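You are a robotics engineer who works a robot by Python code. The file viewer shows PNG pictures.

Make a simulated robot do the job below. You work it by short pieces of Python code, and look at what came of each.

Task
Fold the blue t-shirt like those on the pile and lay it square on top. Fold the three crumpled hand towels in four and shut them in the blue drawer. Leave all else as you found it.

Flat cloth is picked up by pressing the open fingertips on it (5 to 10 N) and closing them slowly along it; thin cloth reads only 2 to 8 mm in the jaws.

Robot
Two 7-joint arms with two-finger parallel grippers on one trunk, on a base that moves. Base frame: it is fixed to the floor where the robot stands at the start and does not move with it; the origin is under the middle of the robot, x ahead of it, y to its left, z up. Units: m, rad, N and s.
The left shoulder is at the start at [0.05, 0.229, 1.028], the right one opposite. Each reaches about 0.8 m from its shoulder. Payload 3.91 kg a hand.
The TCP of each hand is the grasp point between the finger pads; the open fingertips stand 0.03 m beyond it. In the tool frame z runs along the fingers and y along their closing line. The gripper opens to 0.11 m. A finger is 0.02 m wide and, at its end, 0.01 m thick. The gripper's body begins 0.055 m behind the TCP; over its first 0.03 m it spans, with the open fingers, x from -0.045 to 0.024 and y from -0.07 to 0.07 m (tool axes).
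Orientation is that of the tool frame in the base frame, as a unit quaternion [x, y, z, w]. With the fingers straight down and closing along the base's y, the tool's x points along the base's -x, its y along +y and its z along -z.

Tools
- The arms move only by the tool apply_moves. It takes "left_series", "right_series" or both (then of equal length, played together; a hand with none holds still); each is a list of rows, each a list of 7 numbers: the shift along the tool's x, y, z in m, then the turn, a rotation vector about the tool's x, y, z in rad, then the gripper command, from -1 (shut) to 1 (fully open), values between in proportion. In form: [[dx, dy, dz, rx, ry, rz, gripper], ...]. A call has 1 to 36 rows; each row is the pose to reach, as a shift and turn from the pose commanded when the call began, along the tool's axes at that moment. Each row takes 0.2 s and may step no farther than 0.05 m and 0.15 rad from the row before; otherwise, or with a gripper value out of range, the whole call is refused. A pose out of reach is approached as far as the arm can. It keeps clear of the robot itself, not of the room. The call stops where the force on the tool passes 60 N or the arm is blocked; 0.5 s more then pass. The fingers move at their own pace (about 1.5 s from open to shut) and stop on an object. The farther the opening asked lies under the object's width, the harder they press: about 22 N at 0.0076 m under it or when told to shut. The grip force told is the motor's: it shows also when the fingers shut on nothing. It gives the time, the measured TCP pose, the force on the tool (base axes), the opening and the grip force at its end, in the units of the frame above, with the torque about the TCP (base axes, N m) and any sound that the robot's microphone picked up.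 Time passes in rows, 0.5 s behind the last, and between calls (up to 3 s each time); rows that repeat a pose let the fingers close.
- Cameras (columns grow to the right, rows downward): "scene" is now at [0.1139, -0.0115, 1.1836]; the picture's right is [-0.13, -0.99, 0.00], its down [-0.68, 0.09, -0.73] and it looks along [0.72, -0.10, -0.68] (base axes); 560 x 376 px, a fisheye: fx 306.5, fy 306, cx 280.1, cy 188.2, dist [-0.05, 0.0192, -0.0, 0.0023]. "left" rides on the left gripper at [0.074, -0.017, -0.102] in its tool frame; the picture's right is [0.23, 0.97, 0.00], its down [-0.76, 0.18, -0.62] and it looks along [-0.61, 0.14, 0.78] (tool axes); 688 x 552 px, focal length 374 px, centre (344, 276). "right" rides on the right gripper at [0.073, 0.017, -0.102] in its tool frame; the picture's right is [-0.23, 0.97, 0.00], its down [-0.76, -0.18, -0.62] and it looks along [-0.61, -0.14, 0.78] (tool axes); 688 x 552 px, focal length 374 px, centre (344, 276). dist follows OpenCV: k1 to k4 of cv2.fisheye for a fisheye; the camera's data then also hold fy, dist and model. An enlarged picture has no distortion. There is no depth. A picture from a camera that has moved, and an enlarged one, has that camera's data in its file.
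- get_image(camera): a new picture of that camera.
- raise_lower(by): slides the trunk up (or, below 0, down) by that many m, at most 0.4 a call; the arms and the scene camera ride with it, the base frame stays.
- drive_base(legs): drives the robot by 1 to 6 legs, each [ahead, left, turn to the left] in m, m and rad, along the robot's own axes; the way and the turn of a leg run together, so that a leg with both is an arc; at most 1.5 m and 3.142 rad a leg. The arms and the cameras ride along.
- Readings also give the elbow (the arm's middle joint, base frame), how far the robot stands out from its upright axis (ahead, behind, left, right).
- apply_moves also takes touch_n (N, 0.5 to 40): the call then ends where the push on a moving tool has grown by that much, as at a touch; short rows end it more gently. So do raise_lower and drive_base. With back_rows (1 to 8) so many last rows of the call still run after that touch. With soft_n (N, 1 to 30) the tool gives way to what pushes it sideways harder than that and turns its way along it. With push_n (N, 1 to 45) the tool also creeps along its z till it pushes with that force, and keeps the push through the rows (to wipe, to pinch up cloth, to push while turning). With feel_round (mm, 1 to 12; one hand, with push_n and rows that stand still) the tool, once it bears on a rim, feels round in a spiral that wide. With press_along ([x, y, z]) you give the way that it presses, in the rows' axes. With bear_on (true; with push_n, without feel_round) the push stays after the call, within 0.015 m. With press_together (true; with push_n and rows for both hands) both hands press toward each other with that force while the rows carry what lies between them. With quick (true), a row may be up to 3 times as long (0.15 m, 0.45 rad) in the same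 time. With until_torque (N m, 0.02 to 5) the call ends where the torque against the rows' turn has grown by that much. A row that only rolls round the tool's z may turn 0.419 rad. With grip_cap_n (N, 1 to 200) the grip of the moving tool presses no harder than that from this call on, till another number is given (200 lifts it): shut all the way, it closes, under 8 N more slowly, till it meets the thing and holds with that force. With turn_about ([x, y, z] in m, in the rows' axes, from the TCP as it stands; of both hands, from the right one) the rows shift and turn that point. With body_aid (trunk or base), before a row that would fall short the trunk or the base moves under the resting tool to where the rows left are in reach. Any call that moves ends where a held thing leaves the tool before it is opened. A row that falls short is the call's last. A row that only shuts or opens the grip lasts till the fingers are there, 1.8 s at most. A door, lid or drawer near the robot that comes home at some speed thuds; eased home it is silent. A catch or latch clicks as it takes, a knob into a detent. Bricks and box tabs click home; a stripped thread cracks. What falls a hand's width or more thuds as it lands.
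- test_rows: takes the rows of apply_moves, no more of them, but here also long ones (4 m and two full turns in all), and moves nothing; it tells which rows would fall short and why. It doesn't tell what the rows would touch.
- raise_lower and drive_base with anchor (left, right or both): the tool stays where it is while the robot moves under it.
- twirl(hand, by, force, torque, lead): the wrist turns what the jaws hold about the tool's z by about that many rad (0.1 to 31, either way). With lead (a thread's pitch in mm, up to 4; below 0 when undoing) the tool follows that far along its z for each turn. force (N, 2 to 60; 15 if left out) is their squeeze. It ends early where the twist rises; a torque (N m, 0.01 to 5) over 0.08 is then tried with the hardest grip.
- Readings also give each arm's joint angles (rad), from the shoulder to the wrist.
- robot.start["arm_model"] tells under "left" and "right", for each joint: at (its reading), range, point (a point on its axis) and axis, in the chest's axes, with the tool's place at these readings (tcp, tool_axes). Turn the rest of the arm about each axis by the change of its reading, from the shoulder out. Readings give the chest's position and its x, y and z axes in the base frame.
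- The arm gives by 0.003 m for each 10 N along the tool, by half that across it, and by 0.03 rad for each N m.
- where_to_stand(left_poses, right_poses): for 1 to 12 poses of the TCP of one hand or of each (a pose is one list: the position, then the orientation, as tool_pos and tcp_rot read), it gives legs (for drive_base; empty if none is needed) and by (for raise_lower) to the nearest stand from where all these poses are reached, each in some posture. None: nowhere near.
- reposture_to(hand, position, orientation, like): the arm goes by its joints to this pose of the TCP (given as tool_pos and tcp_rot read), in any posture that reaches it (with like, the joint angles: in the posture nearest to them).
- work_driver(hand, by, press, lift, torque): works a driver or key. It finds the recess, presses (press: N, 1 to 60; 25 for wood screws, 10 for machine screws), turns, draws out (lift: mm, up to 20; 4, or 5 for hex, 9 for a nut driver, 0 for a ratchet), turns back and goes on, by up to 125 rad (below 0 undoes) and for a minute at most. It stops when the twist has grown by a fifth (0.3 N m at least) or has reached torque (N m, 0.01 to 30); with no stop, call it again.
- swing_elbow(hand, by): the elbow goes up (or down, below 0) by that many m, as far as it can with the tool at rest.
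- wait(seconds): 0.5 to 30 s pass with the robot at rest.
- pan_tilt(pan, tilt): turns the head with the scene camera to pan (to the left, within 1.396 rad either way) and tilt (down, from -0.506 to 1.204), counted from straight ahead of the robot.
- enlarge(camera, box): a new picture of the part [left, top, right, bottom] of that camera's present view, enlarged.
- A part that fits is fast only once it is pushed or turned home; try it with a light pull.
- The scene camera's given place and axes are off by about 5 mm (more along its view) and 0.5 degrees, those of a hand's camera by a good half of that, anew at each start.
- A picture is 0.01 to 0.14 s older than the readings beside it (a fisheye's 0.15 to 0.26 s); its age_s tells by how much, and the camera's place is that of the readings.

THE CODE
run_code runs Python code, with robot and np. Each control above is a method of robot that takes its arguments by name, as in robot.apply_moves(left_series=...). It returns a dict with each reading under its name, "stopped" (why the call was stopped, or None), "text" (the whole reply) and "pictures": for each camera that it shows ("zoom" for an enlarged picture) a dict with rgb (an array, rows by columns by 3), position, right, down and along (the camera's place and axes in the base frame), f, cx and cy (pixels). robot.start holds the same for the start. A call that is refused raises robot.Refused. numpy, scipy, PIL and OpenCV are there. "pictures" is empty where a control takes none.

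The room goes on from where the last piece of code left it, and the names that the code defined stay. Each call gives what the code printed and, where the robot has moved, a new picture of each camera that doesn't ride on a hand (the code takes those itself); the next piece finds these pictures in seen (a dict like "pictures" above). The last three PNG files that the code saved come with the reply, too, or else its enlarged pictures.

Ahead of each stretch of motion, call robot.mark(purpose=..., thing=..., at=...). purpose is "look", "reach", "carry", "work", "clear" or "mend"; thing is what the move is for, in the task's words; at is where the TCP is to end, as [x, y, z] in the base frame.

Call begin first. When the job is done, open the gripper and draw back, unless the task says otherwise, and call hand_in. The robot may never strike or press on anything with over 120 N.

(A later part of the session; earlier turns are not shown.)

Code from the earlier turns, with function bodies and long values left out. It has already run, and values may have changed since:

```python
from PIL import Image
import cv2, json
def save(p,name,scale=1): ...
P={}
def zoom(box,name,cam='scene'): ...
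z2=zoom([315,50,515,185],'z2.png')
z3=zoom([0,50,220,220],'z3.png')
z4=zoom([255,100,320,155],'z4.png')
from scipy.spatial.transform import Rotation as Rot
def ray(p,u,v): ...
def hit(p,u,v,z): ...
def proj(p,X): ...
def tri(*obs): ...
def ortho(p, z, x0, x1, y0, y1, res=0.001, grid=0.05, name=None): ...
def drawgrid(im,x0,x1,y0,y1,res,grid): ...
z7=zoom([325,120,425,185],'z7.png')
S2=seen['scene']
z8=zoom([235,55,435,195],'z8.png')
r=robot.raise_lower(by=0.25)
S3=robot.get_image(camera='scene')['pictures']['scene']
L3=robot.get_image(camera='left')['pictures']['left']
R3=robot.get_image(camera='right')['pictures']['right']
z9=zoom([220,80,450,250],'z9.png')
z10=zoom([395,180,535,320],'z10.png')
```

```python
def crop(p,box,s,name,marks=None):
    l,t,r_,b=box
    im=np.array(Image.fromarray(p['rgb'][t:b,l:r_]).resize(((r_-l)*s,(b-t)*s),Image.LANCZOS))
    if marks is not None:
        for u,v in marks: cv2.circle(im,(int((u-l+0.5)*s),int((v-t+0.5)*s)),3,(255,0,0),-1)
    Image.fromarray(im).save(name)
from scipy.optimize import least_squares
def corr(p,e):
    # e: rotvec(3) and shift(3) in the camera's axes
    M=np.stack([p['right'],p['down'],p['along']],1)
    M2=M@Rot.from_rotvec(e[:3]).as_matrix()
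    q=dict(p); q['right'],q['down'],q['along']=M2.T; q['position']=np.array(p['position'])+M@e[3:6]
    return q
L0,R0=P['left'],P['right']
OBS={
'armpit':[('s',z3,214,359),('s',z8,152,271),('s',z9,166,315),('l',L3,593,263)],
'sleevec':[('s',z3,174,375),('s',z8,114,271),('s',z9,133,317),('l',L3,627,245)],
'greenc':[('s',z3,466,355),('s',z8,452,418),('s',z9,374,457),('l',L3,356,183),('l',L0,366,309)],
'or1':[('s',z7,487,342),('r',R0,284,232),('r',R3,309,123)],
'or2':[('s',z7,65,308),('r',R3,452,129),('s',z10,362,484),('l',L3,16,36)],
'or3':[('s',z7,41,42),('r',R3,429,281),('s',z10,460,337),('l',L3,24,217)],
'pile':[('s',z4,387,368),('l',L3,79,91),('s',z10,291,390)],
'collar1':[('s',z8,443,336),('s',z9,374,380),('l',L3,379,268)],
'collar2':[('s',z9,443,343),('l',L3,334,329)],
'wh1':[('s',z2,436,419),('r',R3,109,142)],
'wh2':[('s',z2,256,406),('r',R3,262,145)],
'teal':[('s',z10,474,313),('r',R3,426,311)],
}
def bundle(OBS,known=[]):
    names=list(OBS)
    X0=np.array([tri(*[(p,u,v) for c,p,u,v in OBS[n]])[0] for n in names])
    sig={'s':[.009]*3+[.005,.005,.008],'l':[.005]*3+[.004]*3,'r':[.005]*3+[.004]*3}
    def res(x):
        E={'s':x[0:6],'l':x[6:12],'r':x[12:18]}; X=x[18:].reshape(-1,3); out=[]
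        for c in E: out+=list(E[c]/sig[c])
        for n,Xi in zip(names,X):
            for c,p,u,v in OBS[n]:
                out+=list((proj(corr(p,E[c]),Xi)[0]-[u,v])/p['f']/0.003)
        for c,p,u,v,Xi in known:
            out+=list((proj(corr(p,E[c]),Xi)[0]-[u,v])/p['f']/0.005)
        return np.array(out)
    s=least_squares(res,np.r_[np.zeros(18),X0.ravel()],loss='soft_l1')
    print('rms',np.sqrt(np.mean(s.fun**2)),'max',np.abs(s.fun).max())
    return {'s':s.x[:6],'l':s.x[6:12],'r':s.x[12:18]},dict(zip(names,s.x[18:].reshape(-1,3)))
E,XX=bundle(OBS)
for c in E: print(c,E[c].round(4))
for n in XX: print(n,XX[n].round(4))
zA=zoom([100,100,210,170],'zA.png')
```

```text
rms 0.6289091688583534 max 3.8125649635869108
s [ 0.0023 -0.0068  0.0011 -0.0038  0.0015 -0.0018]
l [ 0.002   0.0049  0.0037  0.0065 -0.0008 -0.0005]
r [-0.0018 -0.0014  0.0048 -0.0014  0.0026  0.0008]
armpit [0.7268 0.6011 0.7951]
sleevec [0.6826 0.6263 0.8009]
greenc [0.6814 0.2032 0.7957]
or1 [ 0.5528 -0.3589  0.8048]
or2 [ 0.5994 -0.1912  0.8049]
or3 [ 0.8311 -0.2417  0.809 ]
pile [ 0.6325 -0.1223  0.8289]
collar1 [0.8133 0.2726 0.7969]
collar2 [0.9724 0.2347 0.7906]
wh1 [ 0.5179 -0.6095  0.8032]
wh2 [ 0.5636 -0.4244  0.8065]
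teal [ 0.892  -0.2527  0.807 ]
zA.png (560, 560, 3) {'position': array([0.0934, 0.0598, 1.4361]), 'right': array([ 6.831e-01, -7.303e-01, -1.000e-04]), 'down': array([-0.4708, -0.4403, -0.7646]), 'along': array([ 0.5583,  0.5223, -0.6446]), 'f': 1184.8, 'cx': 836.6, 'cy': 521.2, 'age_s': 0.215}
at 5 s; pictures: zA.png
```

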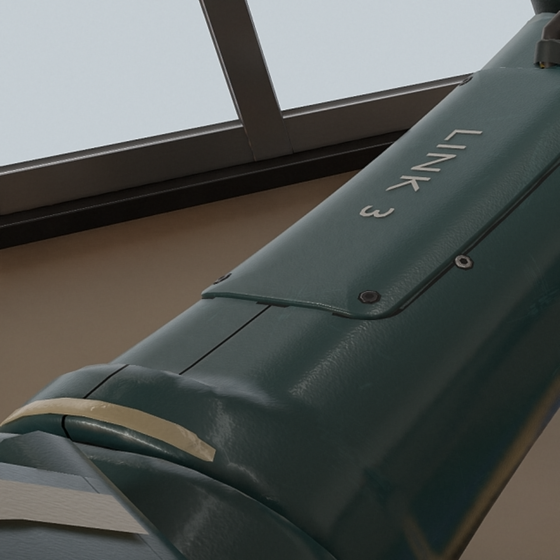

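```python
ZT=0.797
cS=lambda p:corr(p,E['s']); cL=lambda p:corr(p,E['l']); cR=lambda p:corr(p,E['r'])
pts=[hit(cR(R3),5,97,ZT),hit(cR(R3),300,103,ZT),hit(cR(R3),680,112,ZT),hit(cL(L3),356,183,ZT)]
pts=np.array(pts);print(pts.round(3))
k=np.polyfit(pts[:,1],pts[:,0],1);TH=-np.arctan(k[0]);print('heading',TH,np.degrees(TH))
RT=Rot.from_euler('z',TH).as_matrix()   # table -> base
def T2B(X): return np.array(X,float)@RT.T
def B2T(X): return np.array(X,float)@RT
def tcam(p):
    q=dict(p)
    for k in('position','right','down','along'): q[k]=B2T(p[k])
    return q
sT=lambda p:tcam(cS(p)); lT=lambda p:tcam(cL(p)); rT=lambda p:tcam(cR(p))
for n,(u,v) in dict(hemN=(54,209),hemF=(240,155),armN=(166,315),slN1=(133,317),shN=(276,389),colN=(374,380),colF=(443,343),shF=(468,290),slF2=(475,243),slF1=(383,222),tblFL=(242,130),tblNL=(19,236)).items():
    print(n,hit(sT(z9),u,v,ZT+0.002).round(3))
for n,(u,v) in dict(fl=(191,104),fr=(429,236),nr=(291,390),nl=(50,201)).items():
    print('pile',n,hit(sT(z10),u,v,0.832).round(3))
print('wall',hit(sT(S3),175,258,0).round(3),hit(sT(S3),240,234,0).round(3))
print('sill',tri((sT(S2),20,96),(sT(S3),42,150)))
print('legs',hit(sT(S3),342,338,0).round(3),hit(sT(S3),253,230,0).round(3),hit(sT(S3),356,335,0).round(3))
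a=ortho(sT(z9),ZT,0.35,1.3,0.25,1.35,res=0.0012,grid=0.1,name='o1.png')
a=ortho(sT(z10),0.832,0.55,1.2,-0.15,0.45,res=0.001,grid=0.05,name='o2.png')
```

```text
[[ 0.445 -0.701  0.797]
 [ 0.53  -0.365  0.797]
 [ 0.644  0.079  0.797]
 [ 0.681  0.202  0.797]]
heading -0.25470791436812473 -14.593688501873128
hemN [0.558 1.174 0.799]
hemF [1.049 1.173 0.799]
armN [0.551 0.754 0.799]
slN1 [0.503 0.779 0.799]
shN [0.586 0.528 0.799]
colN [0.718 0.467 0.799]
colF [0.871 0.467 0.799]
shF [1.025 0.536 0.799]
slF2 [1.169 0.625 0.799]
slF1 [1.085 0.773 0.799]
tblFL [1.15  1.289 0.799]
tblNL [0.452 1.113 0.799]
pile fl [0.952 0.316 0.832]
pile fr [0.959 0.045 0.832]
pile nr [0.64  0.042 0.832]
pile nl [0.638 0.308 0.832]
wall [0.086 1.319 0.   ] [0.523 1.291 0.   ]
sill (array([-0.3136,  1.2758,  0.9618]), [0.0025, 0.0025])
legs [0.619 0.395 0.   ] [ 0.609  1.278 -0.   ] [0.686 0.365 0.   ]
at 5 s; pictures: o1.png, o2.png
```

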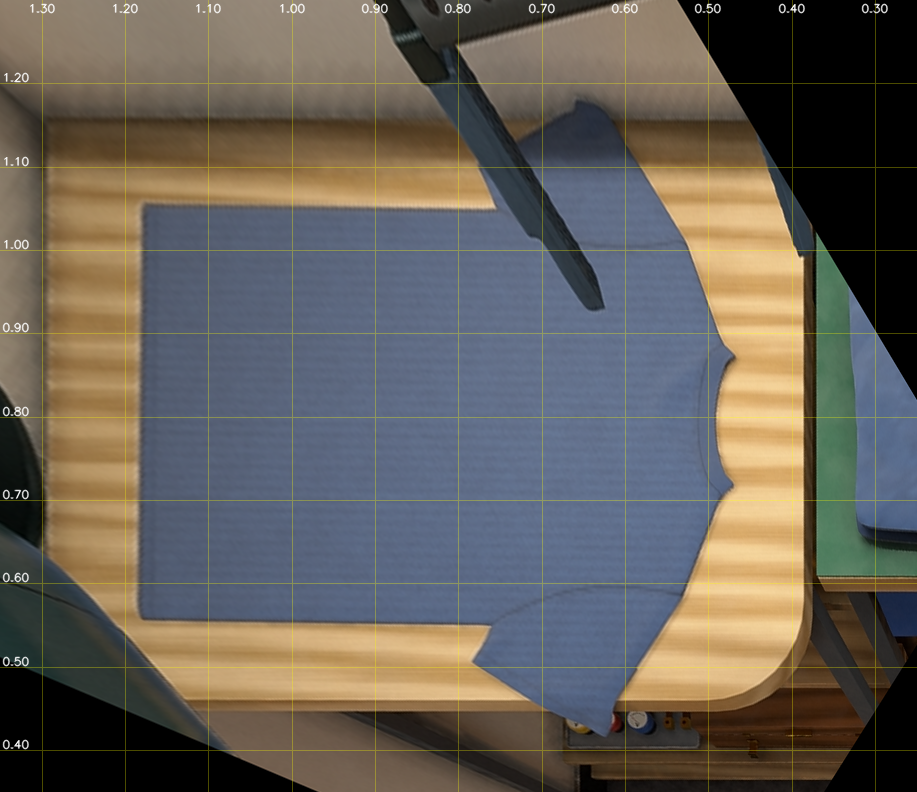

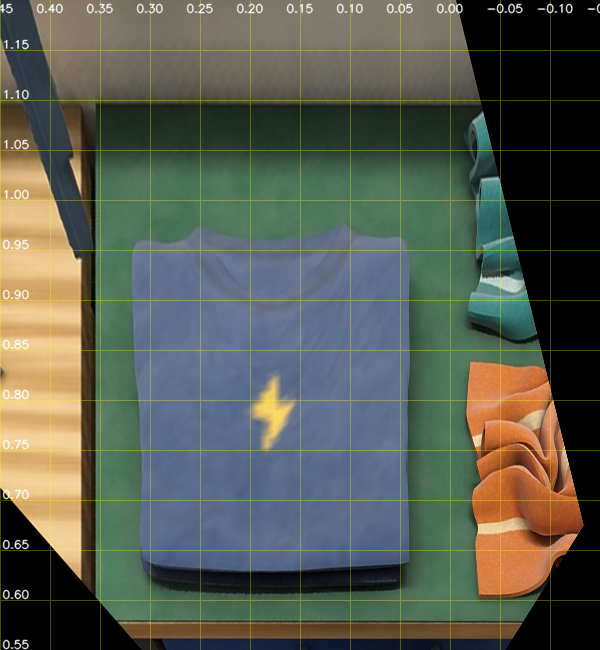

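```python
ST=dict(r)
def upd(r):
    global ST
    ST=dict(r); return r
def pose(h):
    return B2T(ST[h+'_tool_pos']), RT.T@Rot.from_quat(ST[h+'_tcp_rot']).as_matrix()
RD=np.diag([-1.,1.,-1.])
def ori(yaw=0,tu=0,tv=0):
    # fingers down, yaw about the vertical (deg), then fingers tilted to point along +u by tu and along +v by tv (deg)
    return Rot.from_rotvec(np.radians([tv,-tu,0])).as_matrix()@Rot.from_euler('z',yaw,degrees=True).as_matrix()@RD
def bpose(p,R): return list(map(float,T2B(p)))+list(map(float,Rot.from_matrix(RT@R).as_quat()))
def base():
    x,y,h=ST['robot x, y, heading']; q=B2T([x,y,0]); return np.array([q[0],q[1],h-TH])
def show():
    print('t',ST['time_s'],'stopped',ST.get('stopped'),'base',base().round(3),'chest z',ST['chest position'][2],'out',ST['stands out'])
    for h in('left','right'):
        p,R=pose(h)
        print(h,p.round(4),'z',R[:,2].round(2),'y',R[:,1].round(2),'F',B2T(ST[h+'_contact_force']).round(1),'w',ST[h+'_gripper_width'],'g',ST[h+'_grip_force'],'elb',B2T(ST[h+'_elbow']).round(3),'q',np.round(ST[h+'_joint angles'],2))
    keys=('time_s','left_','right_','trunk travel','robot x','stands out','chest ','head pan')
    for l in ST['text'].split('\n'):
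        if not l.startswith(keys): print('  >',l)
show()
def wts(L=None,R=None):
    kw={}
    if L: kw['left_poses']=[bpose(*a) for a in L]
    if R: kw['right_poses']=[bpose(*a) for a in R]
    o=robot.where_to_stand(**kw)
    b=base()
    for lg in (o.get('legs') or []):
        c,s=np.cos(b[2]),np.sin(b[2]); a,l,t=lg
        if abs(t)>1e-6:
            A=np.sin(t)/t;B=(1-np.cos(t))/t; a,l=A*a-B*l,B*a+A*l
        b=b+[c*a-s*l,s*a+c*l,t]
    print(o['text'],'-> stand',b.round(3)); return o
for u in (0.7,0.8,0.9,0.95,1.0,1.05):
    print(u); wts([([u,1.1,0.83],ori())],[([u,0.62,0.83],ori())])
```

```text
t 5.2 stopped None base [ 0.    -0.001  0.255] chest z 1.2761 out [0.6, 0.3, 0.41, 0.53]
left [0.496  0.2807 1.1714] z [ 0. -0. -1.] y [-0.25  0.97 -0.  ] F [-0.1  0.2 -0.1] w 0.11 g 0.1 elb [0.234 0.423 1.318] q [ 1.72  0.47 -1.53  1.27 -1.48  1.71 -2.32]
right [ 0.5613 -0.1678  1.1707] z [-0.01 -0.   -1.  ] y [-0.26  0.97  0.  ] F [-0.1  0.2 -0.3] w 0.11 g 0.2 elb [ 0.358 -0.385  1.324] q [ 1.82  0.92 -1.66  1.54 -1.42  1.69 -2.52]
0.7
legs: [[0.45, 0.525, 0.0]]
by: -0.2 -> stand [0.304 0.621 0.255]
0.8
legs: [[0.525, 0.675, 0.0], [0.0, 0.0, -0.262]]
by: -0.1 -> stand [ 0.338  0.785 -0.007]
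0.9
legs: [[0.525, 0.675, 0.0], [0.0, 0.0, -0.262]]
by: -0.2 -> stand [ 0.338  0.785 -0.007]
0.95
legs: [[0.525, 0.675, 0.0], [0.0, 0.0, -0.262]]
by: -0.2 -> stand [ 0.338  0.785 -0.007]
1.0
legs: None
by: None -> stand [ 0.    -0.001  0.255]
1.05
legs: None
by: None -> stand [ 0.    -0.001  0.255]
at 5 s; pictures: scene
```

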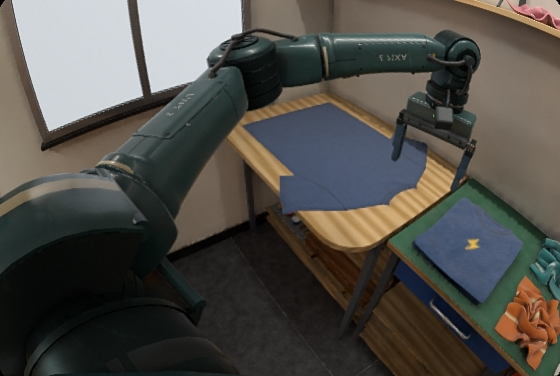

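```python
def leg_to(u,v,hd,frm=None):
    b=base() if frm is None else frm
    t=hd-b[2]; c,s=np.cos(b[2]),np.sin(b[2]); du,dv=u-b[0],v-b[1]
    a,l=c*du+s*dv,-s*du+c*dv
    if abs(t)>1e-6:
        A=np.sin(t)/t;B=(1-np.cos(t))/t; a,l=np.linalg.solve([[A,-B],[B,A]],[a,l])
    return [float(a),float(l),float(t)]
def drive(u,v,hd=0,**kw):
    r=upd(robot.drive_base(legs=[leg_to(u,v,hd)],**kw)); show(); return r
def mark(purpose,thing,p): robot.mark(purpose=purpose,thing=thing,at=[float(x) for x in T2B(p)])
def snap(cam='scene'):
    p=robot.get_image(camera=cam)['pictures'][cam]
    return {'scene':sT,'left':lT,'right':rT}[cam](p)
mark('reach','blue t-shirt',[0.6,0.85,1.17])
drive(0.08,0.70,0)
upd(robot.pan_tilt(pan=0.1,tilt=0.85))
S4=snap()
a=ortho(S4,ZT,0.35,1.3,0.0,1.35,res=0.0012,grid=0.1,name='o1.png')
```

```text
t 11.8 stopped None base [0.075 0.705 0.005] chest z 1.2762 out [0.6, 0.3, 0.41, 0.53]
left [0.6252 0.8553 1.1722] z [ 0.   -0.01 -1.  ] y [-0.01  1.   -0.01] F [-0.4 -0.   0.1] w 0.11 g 0.0 elb [0.406 1.058 1.318] q [ 1.72  0.46 -1.53  1.27 -1.47  1.71 -2.32]
right [0.5784 0.4047 1.1716] z [-0.  0. -1.] y [-0.01  1.    0.  ] F [-0.   0.1 -0.3] w 0.11 g 0.0 elb [0.328 0.245 1.324] q [ 1.82  0.92 -1.66  1.54 -1.42  1.69 -2.52]
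at 13 s; pictures: scene, o1.png
```

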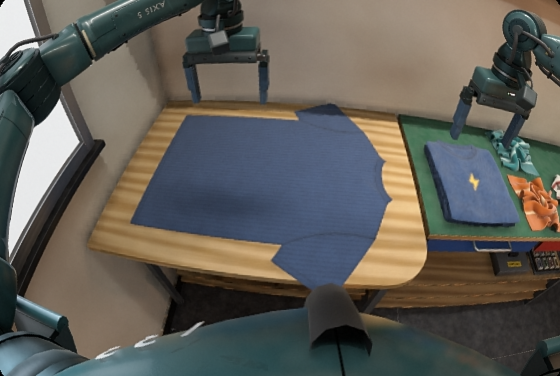

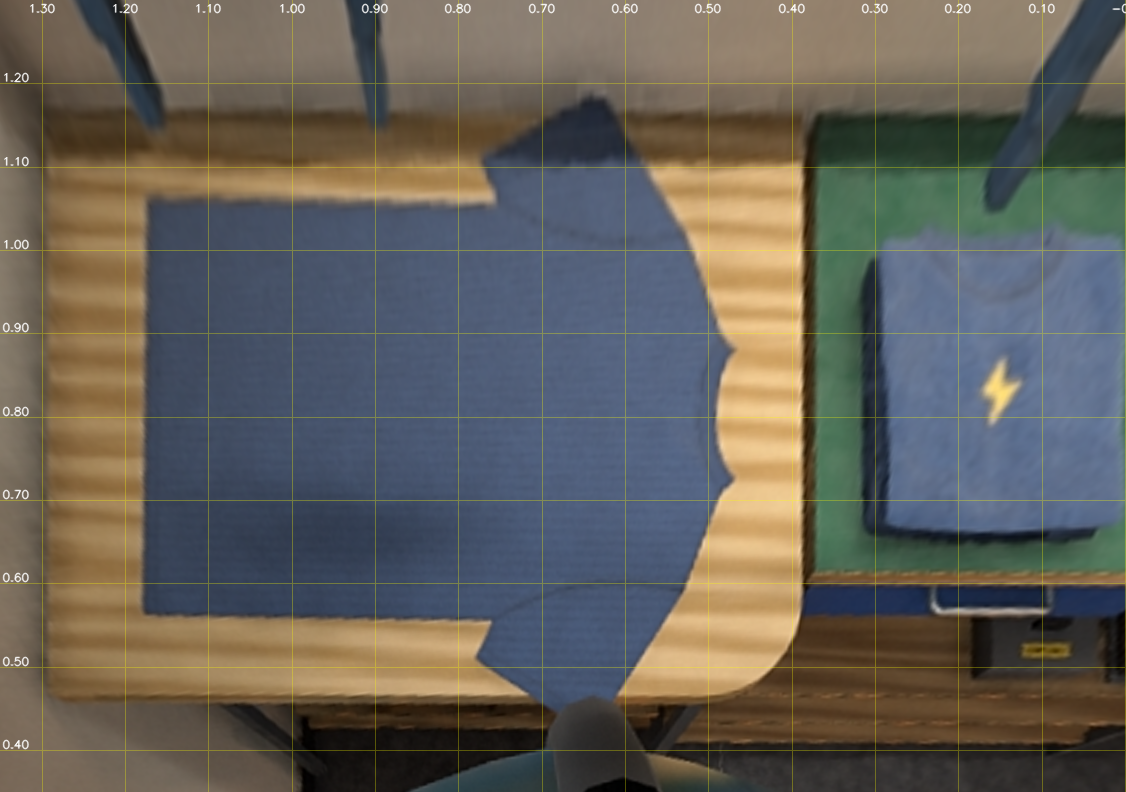

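```python
for u in (0.95,1.0,1.05):
    print(u); wts([([u,1.1,0.83],ori())],[([u,0.62,0.83],ori())])
AM=robot.start['arm_model']
def fk(h,q):
    m=AM[h]; R=np.eye(3); t=np.zeros(3); pts=[]
    for i in range(7):
        a=np.array(m['axis'][i]); a=a/np.linalg.norm(a); p=np.array(m['point'][i])
        pts.append(R@p+t)
        Ri=Rot.from_rotvec(a*(q[i]-m['at'][i])).as_matrix()
        t=R@(p-Ri@p)+t; R=R@Ri
    return R@np.array(m['tcp'])+t, R@np.array(m['tool_axes']).T, np.array(pts)
m=AM['left'];pp=np.array(m['point'])
print('upper',np.linalg.norm(pp[3]-pp[1]),'fore',np.linalg.norm(pp[5]-pp[3]),'hand',np.linalg.norm(np.array(m['tcp'])-pp[5]))
q=np.array(m['at']);q[3]=0.035;pp=fk('left',q)[2];print('max',np.linalg.norm(pp[5]-pp[1]))
zB=zoom([250,215,400,300],'zB.png')
zC=zoom([280,85,400,160],'zC.png')
```

```text
0.95
legs: None
by: None -> stand [0.075 0.705 0.005]
1.0
legs: None
by: None -> stand [0.075 0.705 0.005]
1.05
legs: None
by: None -> stand [0.075 0.705 0.005]
upper 0.3106700661473519 fore 0.3006013140357174 hand 0.1900022368289384
max 0.6105689561343662
zB.png (560, 560, 3) {'position': array([0.3591, 0.6444, 1.4236]), 'right': array([-0.1472, -0.9891,  0.    ]), 'down': array([-0.7425,  0.1105, -0.6607]), 'along': array([ 0.6535, -0.0973, -0.7507]), 'f': 1028.2, 'cx': 106.8, 'cy': 23.0, 'age_s': 0.203}
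zC.png (560, 560, 3) {'position': array([0.3591, 0.6444, 1.4236]), 'right': array([-0.1472, -0.9891,  0.    ]), 'down': array([-0.7425,  0.1105, -0.6607]), 'along': array([ 0.6535, -0.0973, -0.7507]), 'f': 1281.6, 'cx': 0.4, 'cy': 580.1, 'age_s': 0.203}
at 13 s; pictures: scene, zB.png, zC.png
```

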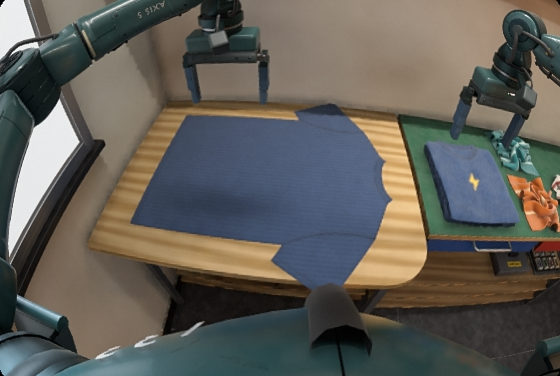

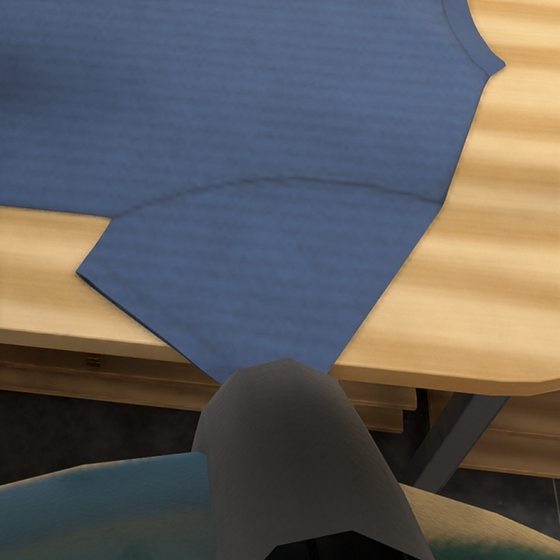

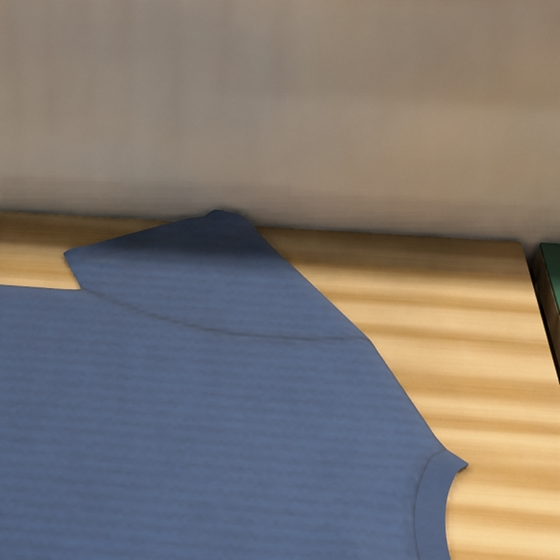

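```python
from scipy.interpolate import PchipInterpolator, CubicSpline
from scipy.spatial.transform import Slerp
G=lambda w: float(np.clip(2*w/0.11-1,-1,1))
GR={'left':0.11,'right':0.11}   # commanded openings
def to_rows(h,seq,frm=None):
    p0,R0=pose(h) if frm is None else frm
    return [[*map(float,R0.T@(np.array(p)-p0)),*map(float,Rot.from_matrix(R0.T@R).as_rotvec()),G(w)] for p,R,w in seq]
def curve(h,wps,knots=None,frm=None):
    p0,R0=pose(h) if frm is None else frm
    Ps=[p0];Rs=[R0];Ws=[GR[h]]
    for wp in wps:
        Ps.append(np.array(wp[0],float)); Rs.append(wp[1] if len(wp)>1 and wp[1] is not None else Rs[-1]); Ws.append(wp[2] if len(wp)>2 and wp[2] is not None else Ws[-1])
    Ps=np.array(Ps)
    if knots is None:
        d=[max(np.linalg.norm(Ps[i+1]-Ps[i]),Rot.from_matrix(Rs[i].T@Rs[i+1]).magnitude()/3,1e-3) for i in range(len(Ps)-1)]
        knots=np.r_[0,np.cumsum(d)]
    k=np.array(knots,float);k=k/k[-1]
    f=PchipInterpolator(k,Ps);sl=Slerp(k,Rot.from_matrix(np.array(Rs)))
    return lambda s:(f(s),sl(min(max(s,0),1)).as_matrix(),float(np.interp(s,k,Ws)))
def ease(t,a=0.2):
    v=1/(1-a)
    return v*t*t/(2*a) if t<a else (1-v*(1-t)**2/(2*a) if t>1-a else v*(t-a/2))
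def plan(L=None,R=None,step=0.04,rstep=0.14,knots=None,hold=0,nmin=2):
    cs={h:(w if callable(w) else curve(h,w,knots)) for h,w in(('left',L),('right',R)) if w is not None}
    for n in range(nmin,200):
        seqs={h:[c(ease(i/n)) for i in range(n+1)] for h,c in cs.items()}
        ok=all(np.linalg.norm(s[i+1][0]-s[i][0])<=step and Rot.from_matrix(s[i][1].T@s[i+1][1]).magnitude()<=rstep for s in seqs.values() for i in range(n))
        if ok: break
    return {h:s[1:]+[s[-1]]*hold for h,s in seqs.items()}
def test(seqs):
    n=len(next(iter(seqs.values()))); idx=list(range(n)) if n<=36 else sorted(set(np.linspace(0,n-1,36).round().astype(int)))
    o=robot.test_rows(**{h+'_series':to_rows(h,[s[i] for i in idx]) for h,s in seqs.items()}); print('test:',n,'rows;',o['text']); return o
def run(seqs,quiet=False,**kw):
    n=len(next(iter(seqs.values()))); k=int(np.ceil(n/36)); cuts=np.linspace(0,n,k+1).round().astype(int)
    for a,b in zip(cuts[:-1],cuts[1:]):
        r=upd(robot.apply_moves(**{h+'_series':to_rows(h,s[a:b]) for h,s in seqs.items()},**kw))
        for h,s in seqs.items(): GR[h]=s[b-1][2]
        if r['stopped']: break
    if not quiet: show()
    return r
mark('reach','blue t-shirt',[0.597,1.158,0.87])
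drive(0.07,0.625,0)
upd(robot.raise_lower(by=-0.10))
sq=plan(L=[([0.59,1.05,0.98],ori(60),0.06),([0.597,1.158,0.87],ori(90),0.05)],R=[([0.52,0.56,0.98],ori(-60),0.06),([0.502,0.645,0.87],ori(-90),0.05)])
o=test(sq); print({k:v for k,v in o.items() if k not in('text','pictures')})
```

```text
t 15.0 stopped None base [ 0.07   0.623 -0.003] chest z 1.2759 out [0.6, 0.3, 0.41, 0.53]
left [0.6219 0.7724 1.1721] z [ 0. -0. -1.] y [-0.  1. -0.] F [-0.2  0.1 -0.2] w 0.11 g 0.0 elb [0.404 0.976 1.319] q [ 1.72  0.46 -1.53  1.27 -1.47  1.71 -2.32]
right [0.5724 0.3219 1.1712] z [-0.01  0.   -1.  ] y [-0.01  1.    0.  ] F [ 0.3 -0.  -0.2] w 0.11 g 0.0 elb [0.321 0.164 1.324] q [ 1.82  0.92 -1.66  1.54 -1.42  1.69 -2.52]
test: 15 rows; every row is in reach
{'stopped': None, 'every row is in reach': ''}
at 17 s; pictures: scene
```

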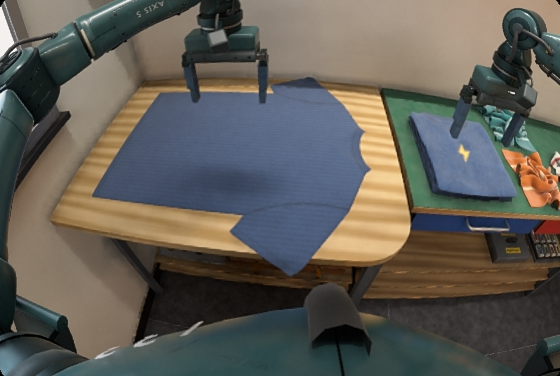

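```python
S5=snap()
print('hem',hit(S5,93,196,ZT).round(3),'sleeve corner',hit(S5,230,231,ZT).round(3))
run(sq)
def hands():
    global HL,HR
    HL=snap('left');HR=snap('right')
    Image.fromarray(np.hstack([HL['rgb'],HR['rgb']])).save('hands.png')
hands()
S5b=snap()
a=ortho(HL,ZT,0.45,0.75,1.0,1.3,res=0.0006,grid=0.05);b=ortho(HR,ZT,0.38,0.68,0.5,0.8,res=0.0006,grid=0.05)
Image.fromarray(np.hstack([a[:500,:500],b[:500,:500]])).save('o1.png')
```

```text
hem [0.565 1.176 0.797] sleeve corner [0.512 0.78  0.797]
t 20.2 stopped None base [ 0.07   0.622 -0.003] chest z 1.1781 out [0.58, 0.3, 0.58, 0.32]
left [0.5968 1.1581 0.8692] z [-0.01 -0.   -1.  ] y [-1.    0.01  0.01] F [-0.2  0.   0. ] w 0.0519 g 0.1 elb [0.314 1.093 1.133] q [ 1.35  0.94 -1.61  0.79 -1.5   1.32 -1.73]
right [0.5028 0.645  0.8688] z [ 0.  0. -1.] y [1. 0. 0.] F [0.2 0.1 0. ] w 0.0507 g 0.1 elb [0.429 0.367 1.148] q [ 1.49  0.16 -1.85  1.52 -1.64  1.27 -0.19]
  > left joints allow a turn about the tool's z of: [1.222, -4.712]
  > right joints allow a turn about the tool's z of: [3.142, -2.793]
at 20 s; pictures: scene, hands.png, o1.png
```

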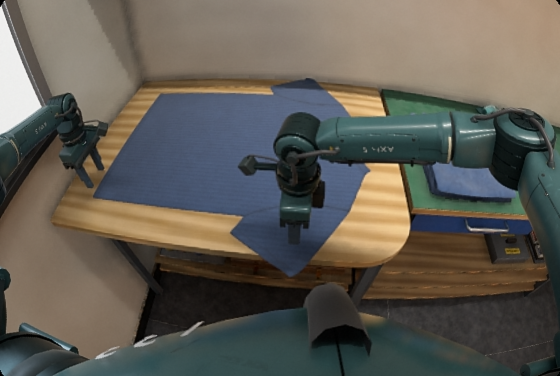

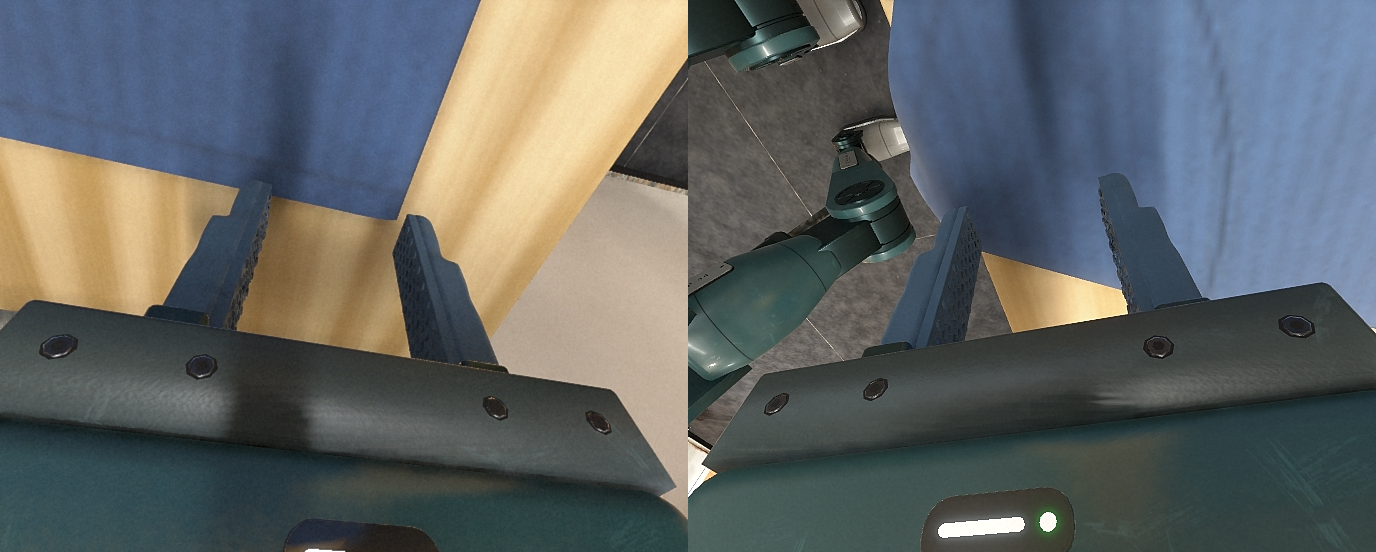

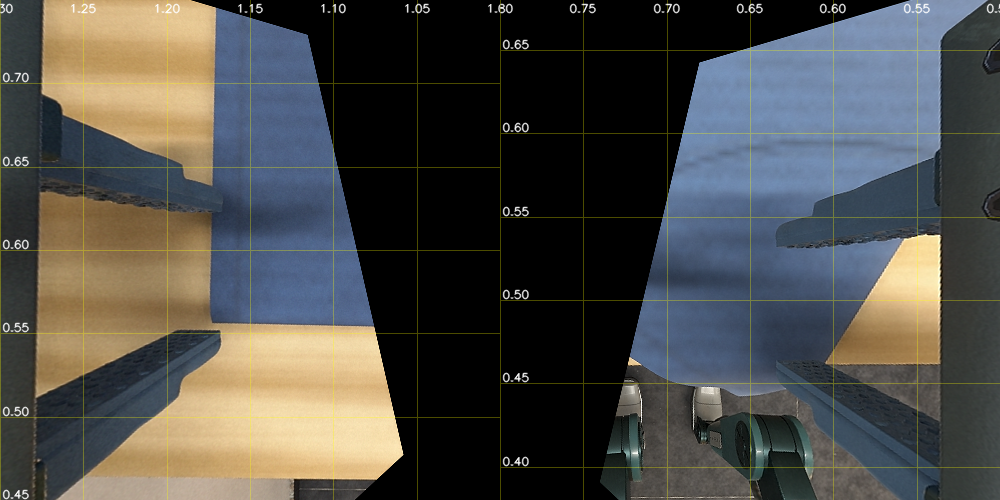

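```python
def pinch(hs,push=7,nstill=6,nclose=10,shift=None,w1=0.0,**kw):
    seqs={}
    for h in hs:
        p,R=pose(h); w0=GR[h]; sh=np.array(shift[h]) if shift else np.zeros(3)
        seqs[h]=[(p,R,w0)]*nstill+[(p+sh*(i+1)/nclose,R,w0+(w1-w0)*(i+1)/nclose) for i in range(nclose)]+[(p+sh,R,w1)]*2
    return run(seqs,push_n=push,**kw)
run(plan(L=[([0.595,1.155,0.836],ori(90))],R=[([0.503,0.645,0.836],ori(-90))],step=0.02),touch_n=6)
pinch(['left','right'])
hands()
```

```text
t 22.1 stopped None base [ 0.07   0.622 -0.003] chest z 1.1781 out [0.58, 0.3, 0.57, 0.32]
left [0.5954 1.1556 0.8368] z [ 0.    0.01 -1.  ] y [-1. -0. -0.] F [-0.2  0.1  0. ] w 0.0519 g 0.0 elb [0.316 1.089 1.119] q [ 1.28  0.92 -1.61  0.77 -1.5   1.25 -1.73]
right [0.5026 0.6449 0.8352] z [ 0.  0. -1.] y [1. 0. 0.] F [ 0.2 -0.1 -0.3] w 0.0507 g 0.0 elb [0.427 0.373 1.129] q [ 1.43  0.14 -1.89  1.47 -1.68  1.22 -0.2 ]
  > left joints allow a turn about the tool's z of: [1.222, -4.712]
  > right joints allow a turn about the tool's z of: [3.142, -2.793]
t 30.8 stopped None base [ 0.07   0.622 -0.003] chest z 1.1782 out [0.58, 0.3, 0.57, 0.32]
left [0.5968 1.1554 0.8308] z [ 0.01  0.   -1.  ] y [-1.   -0.01 -0.01] F [ 0.1 -0.3  6.8] w 0.0067 g 4.8 elb [0.319 1.085 1.114] q [ 1.26  0.9  -1.61  0.73 -1.49  1.24 -1.74]
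right [0.5034 0.645  0.83  ] z [-0.  0. -1.] y [ 1. -0. -0.] F [-0.2  1.1  7.1] w 0.0046 g 3.6 elb [0.426 0.374 1.125] q [ 1.42  0.13 -1.89  1.45 -1.68  1.22 -0.21]
  > left joints allow a turn about the tool's z of: [1.222, -4.712]
  > right joints allow a turn about the tool's z of: [3.665, -2.793]
at 31 s; pictures: scene, hands.png
```

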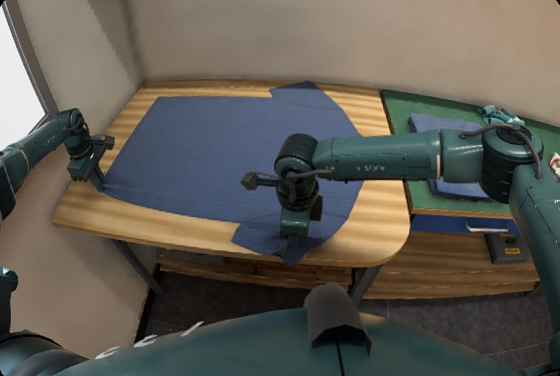

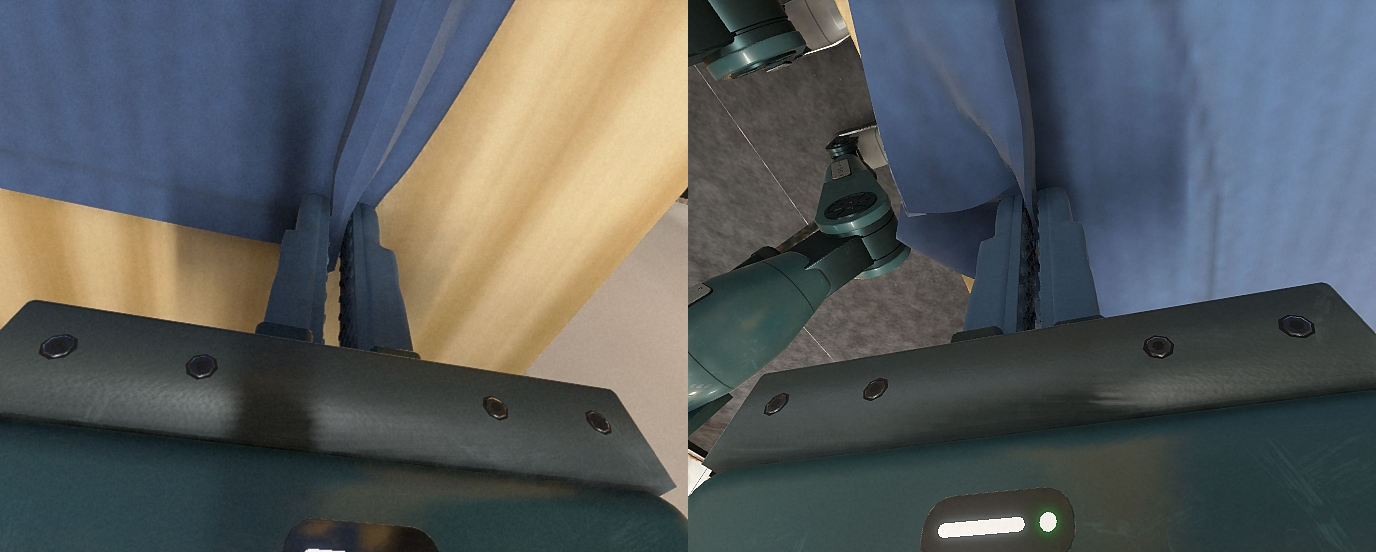

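```python
def top(box,z=None,lim=(0.35,1.25,0.3,1.35),res=0.001,name='o1.png',grid=0.05):
    r_=robot.enlarge(camera='scene',box=list(box)); p=sT(r_['pictures']['zoom'])
    ortho(p,ZT if z is None else z,*lim,res=res,grid=grid,name=name); return p
def boxfor(x0,x1,y0,y1,z):
    S=snap(); g=np.array([[x,y,z] for x in np.linspace(x0,x1,5) for y in np.linspace(y0,y1,5)])
    uv=proj(S,g); l,t=np.maximum(uv.min(0),0); r_,b=np.minimum(uv.max(0),[559,375])
    return [int(l),int(t),int(r_),int(b)]
def mosaic(x0,x1,y0,y1,z=None,res=0.001,nx=2,ny=3,name='o1.png',grid=0.05):
    z=ZT if z is None else z
    H=int(round((x1-x0)/res));W=int(round((y1-y0)/res)); im=np.zeros((H,W,3),np.uint8)
    rs=np.linspace(0,H,nx+1).astype(int);cs=np.linspace(0,W,ny+1).astype(int)
    for i in range(nx):
        for j in range(ny):
            xa,xb=x1-rs[i+1]*res,x1-rs[i]*res; ya,yb=y1-cs[j+1]*res,y1-cs[j]*res
            bx=boxfor(xa-0.01,xb+0.01,ya-0.01,yb+0.01,z)
            try: p=sT(robot.enlarge(camera='scene',box=bx)['pictures']['zoom'])
            except Exception as e: p=snap()
            t=ortho(p,z,xa-res,xb,ya-res,yb,res=res,grid=0)
            im[rs[i]:rs[i+1],cs[j]:cs[j+1]]=t[:rs[i+1]-rs[i],:cs[j+1]-cs[j]]
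    raw=im
    if grid: im=drawgrid(im,x0,x1,y0,y1,res,grid)
    Image.fromarray(im).save(name); return raw
_=mosaic(0.38,1.22,0.35,1.3)
zz=zoom([250,200,350,280],'z1.png')
```

```text
z1.png (560, 560, 3) {'position': array([0.3332, 0.5675, 1.3258]), 'right': array([-1.531e-01, -9.882e-01, -5.000e-04]), 'down': array([-0.741 ,  0.1152, -0.6615]), 'along': array([ 0.6538, -0.101 , -0.7499]), 'f': 1630.0, 'cx': 166.6, 'cy': -10.1, 'age_s': 0.201}
at 31 s; pictures: o1.png, z1.png
```

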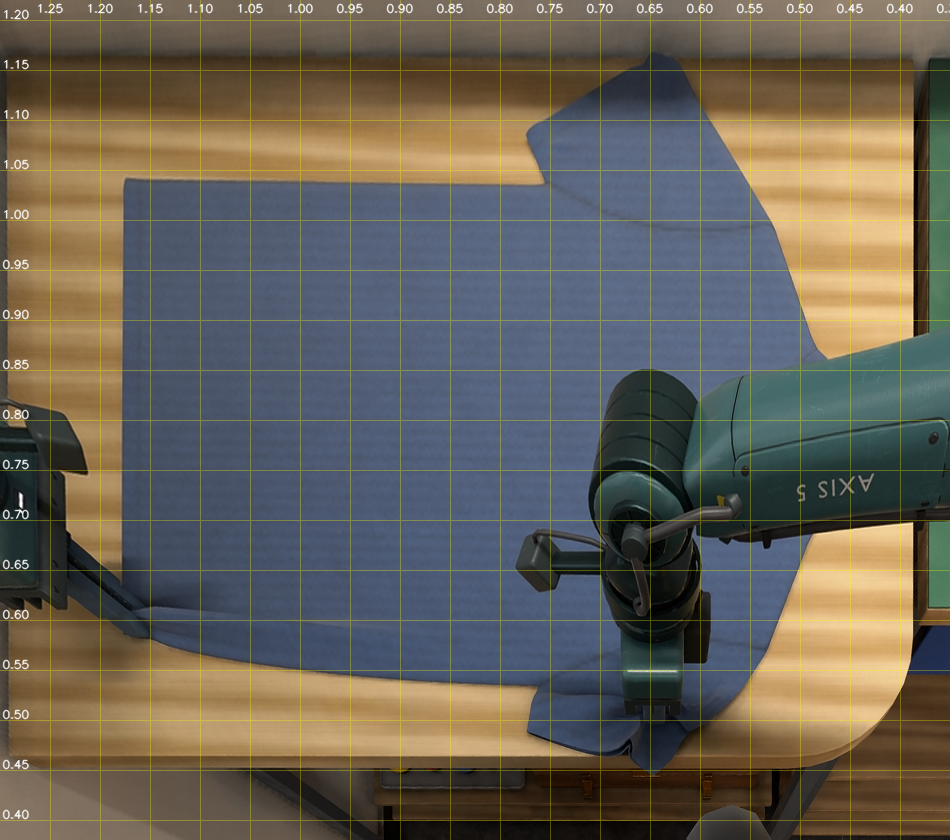

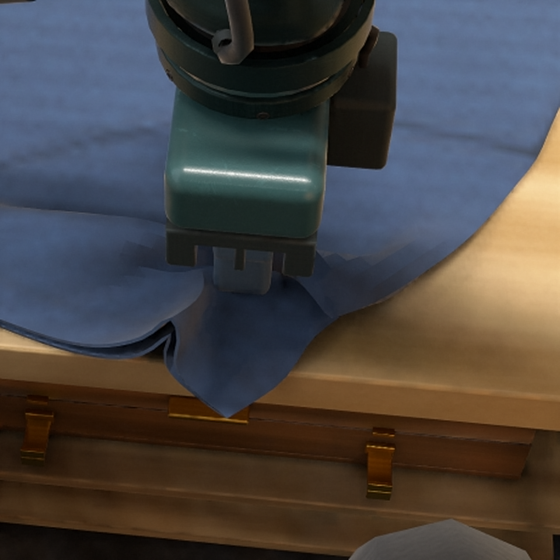

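```python
mark('work','blue t-shirt',[0.44,1.125,0.855])
pl,Rl=pose('left');pr,Rr=pose('right')
sq=plan(L=[([0.57,1.15,0.845],ori(90),0),([0.437,1.125,0.855],ori(90),0)],R=[([0.477,0.64,0.848],ori(-90),0),([0.349,0.615,0.875],ori(-90),0)],step=0.022,knots=[0,0.2,1])
o=test(sq)
if 'every row is in reach' in o['text']:
    run(sq); _=mosaic(0.33,1.17,0.35,1.3); hands()
```

```text
test: 11 rows; every row is in reach
t 33.4 stopped None base [ 0.07   0.622 -0.003] chest z 1.1781 out [0.42, 0.3, 0.59, 0.35]
left [0.4361 1.1246 0.8514] z [-0.01  0.01 -1.  ] y [-1.   -0.    0.01] F [-0.  -0.3 -0.2] w 0.0057 g 2.6 elb [0.164 1.162 1.161] q [ 1.22  1.48 -1.64  1.68 -1.66  1.17 -1.35]
right [0.3487 0.6147 0.8716] z [-0.   -0.01 -1.  ] y [ 1. -0. -0.] F [ 0.5  0.1 -0.1] w 0.0043 g 2.7 elb [0.425 0.338 1.147] q [ 1.49  0.25 -1.92  2.1  -1.83  1.31  0.34]
  > left joints allow a turn about the tool's z of: [1.571, -4.363]
  > right joints allow a turn about the tool's z of: [2.967, -3.316]
at 34 s; pictures: scene, o1.png, hands.png
```

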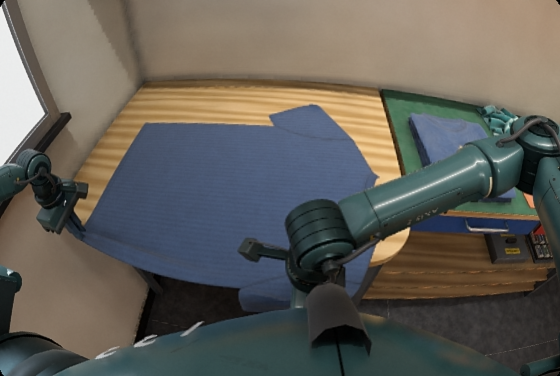

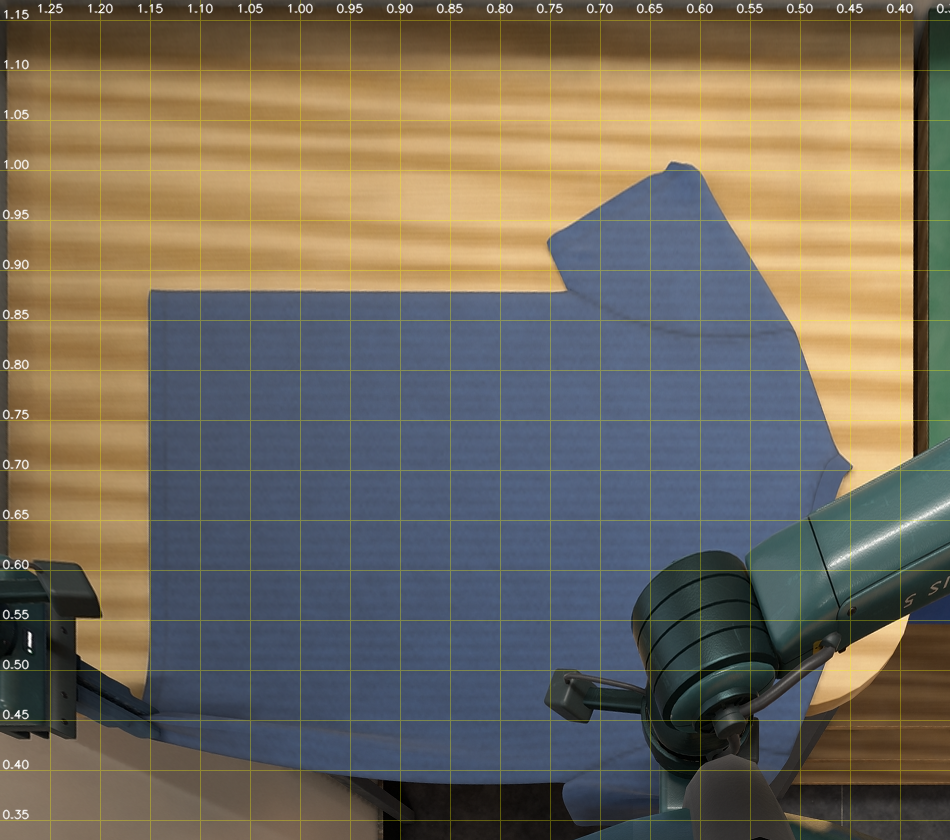

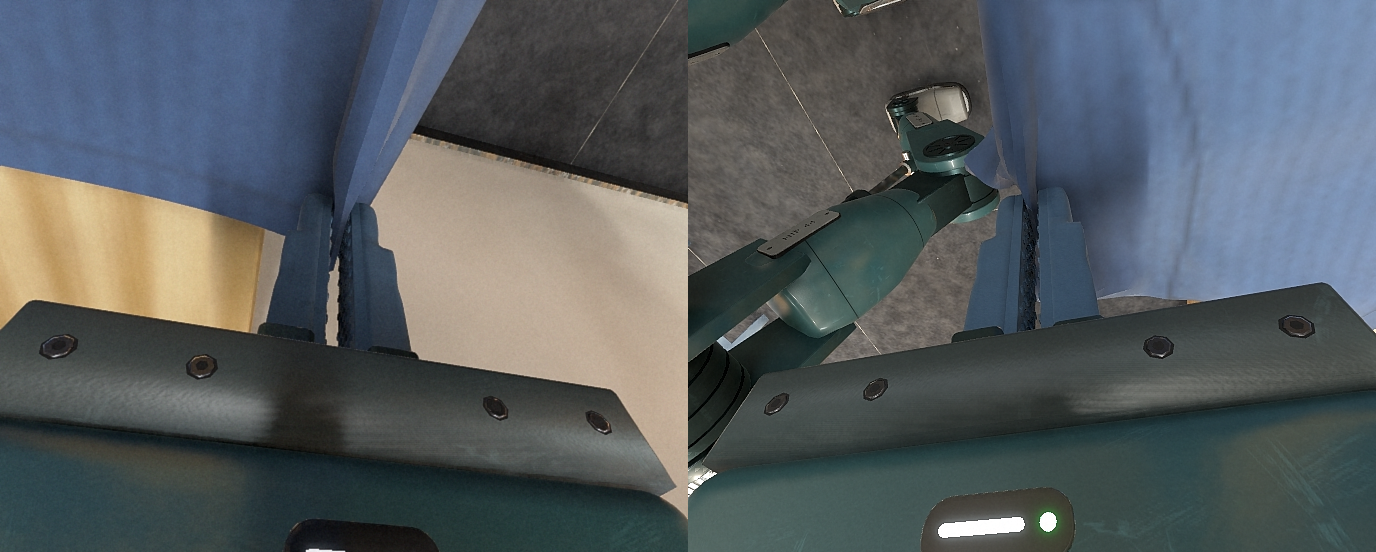

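```python
def tcp_of(tip,R): return np.array(tip)-0.03*R[:,2]
def tip_of(h):
    p,R=pose(h); return p+0.03*R[:,2]
def arc(h,end,top,R1,w=0.0):
    # fingertip goes on a half ellipse from where it is to end; top = height of the apex
    t0=tip_of(h);R0=pose(h)[1];end=np.array(end,float);sl=Slerp([0,1],Rot.from_matrix([R0,R1]))
    H=top-(t0[2]+end[2])/2
    def f(s):
        s=min(max(s,0),1);a=np.pi*s;k=(1-np.cos(a))/2
        t=t0+(end-t0)*k+np.array([0,0,H*np.sin(a)]);R=sl(s).as_matrix()
        return tcp_of(t,R),R,w
    return f
mark('work','blue t-shirt',[0.545,1.125,0.84])
sq=plan(L=arc('left',[0.542,1.125,0.813],0.858,ori(90,-20)),R=arc('right',[0.636,0.615,0.813],0.94,ori(-90,-3)),step=0.03)
o=test(sq)
if 'every row is in reach' in o['text']:
    run(sq); _=mosaic(0.38,1.1,0.35,1.3); hands()
```

```text
test: 20 rows; every row is in reach
t 38.5 stopped None base [ 0.07   0.622 -0.003] chest z 1.1769 out [0.63, 0.3, 0.54, 0.3]
left [0.5516 1.1243 0.8413] z [-0.34 -0.   -0.94] y [-0.94  0.    0.34] F [-0.1  0.7  0.5] w 0.0056 g 2.7 elb [0.335 1.07  1.112] q [ 1.28  0.83 -1.61  0.72 -1.54  1.6  -1.69]
right [0.6368 0.6157 0.8442] z [-0.05 -0.   -1.  ] y [ 1.   -0.   -0.05] F [ 0.1 -0.2  0.3] w 0.0043 g 2.9 elb [0.423 0.429 1.113] q [ 1.38 -0.04 -1.77  0.71 -1.52  1.34 -0.81]
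  > left joints allow a turn about the tool's z of: [1.222, -4.712]
  > right joints allow a turn about the tool's z of: [3.84, -2.094]
at 41 s; pictures: scene, o1.png, hands.png
```

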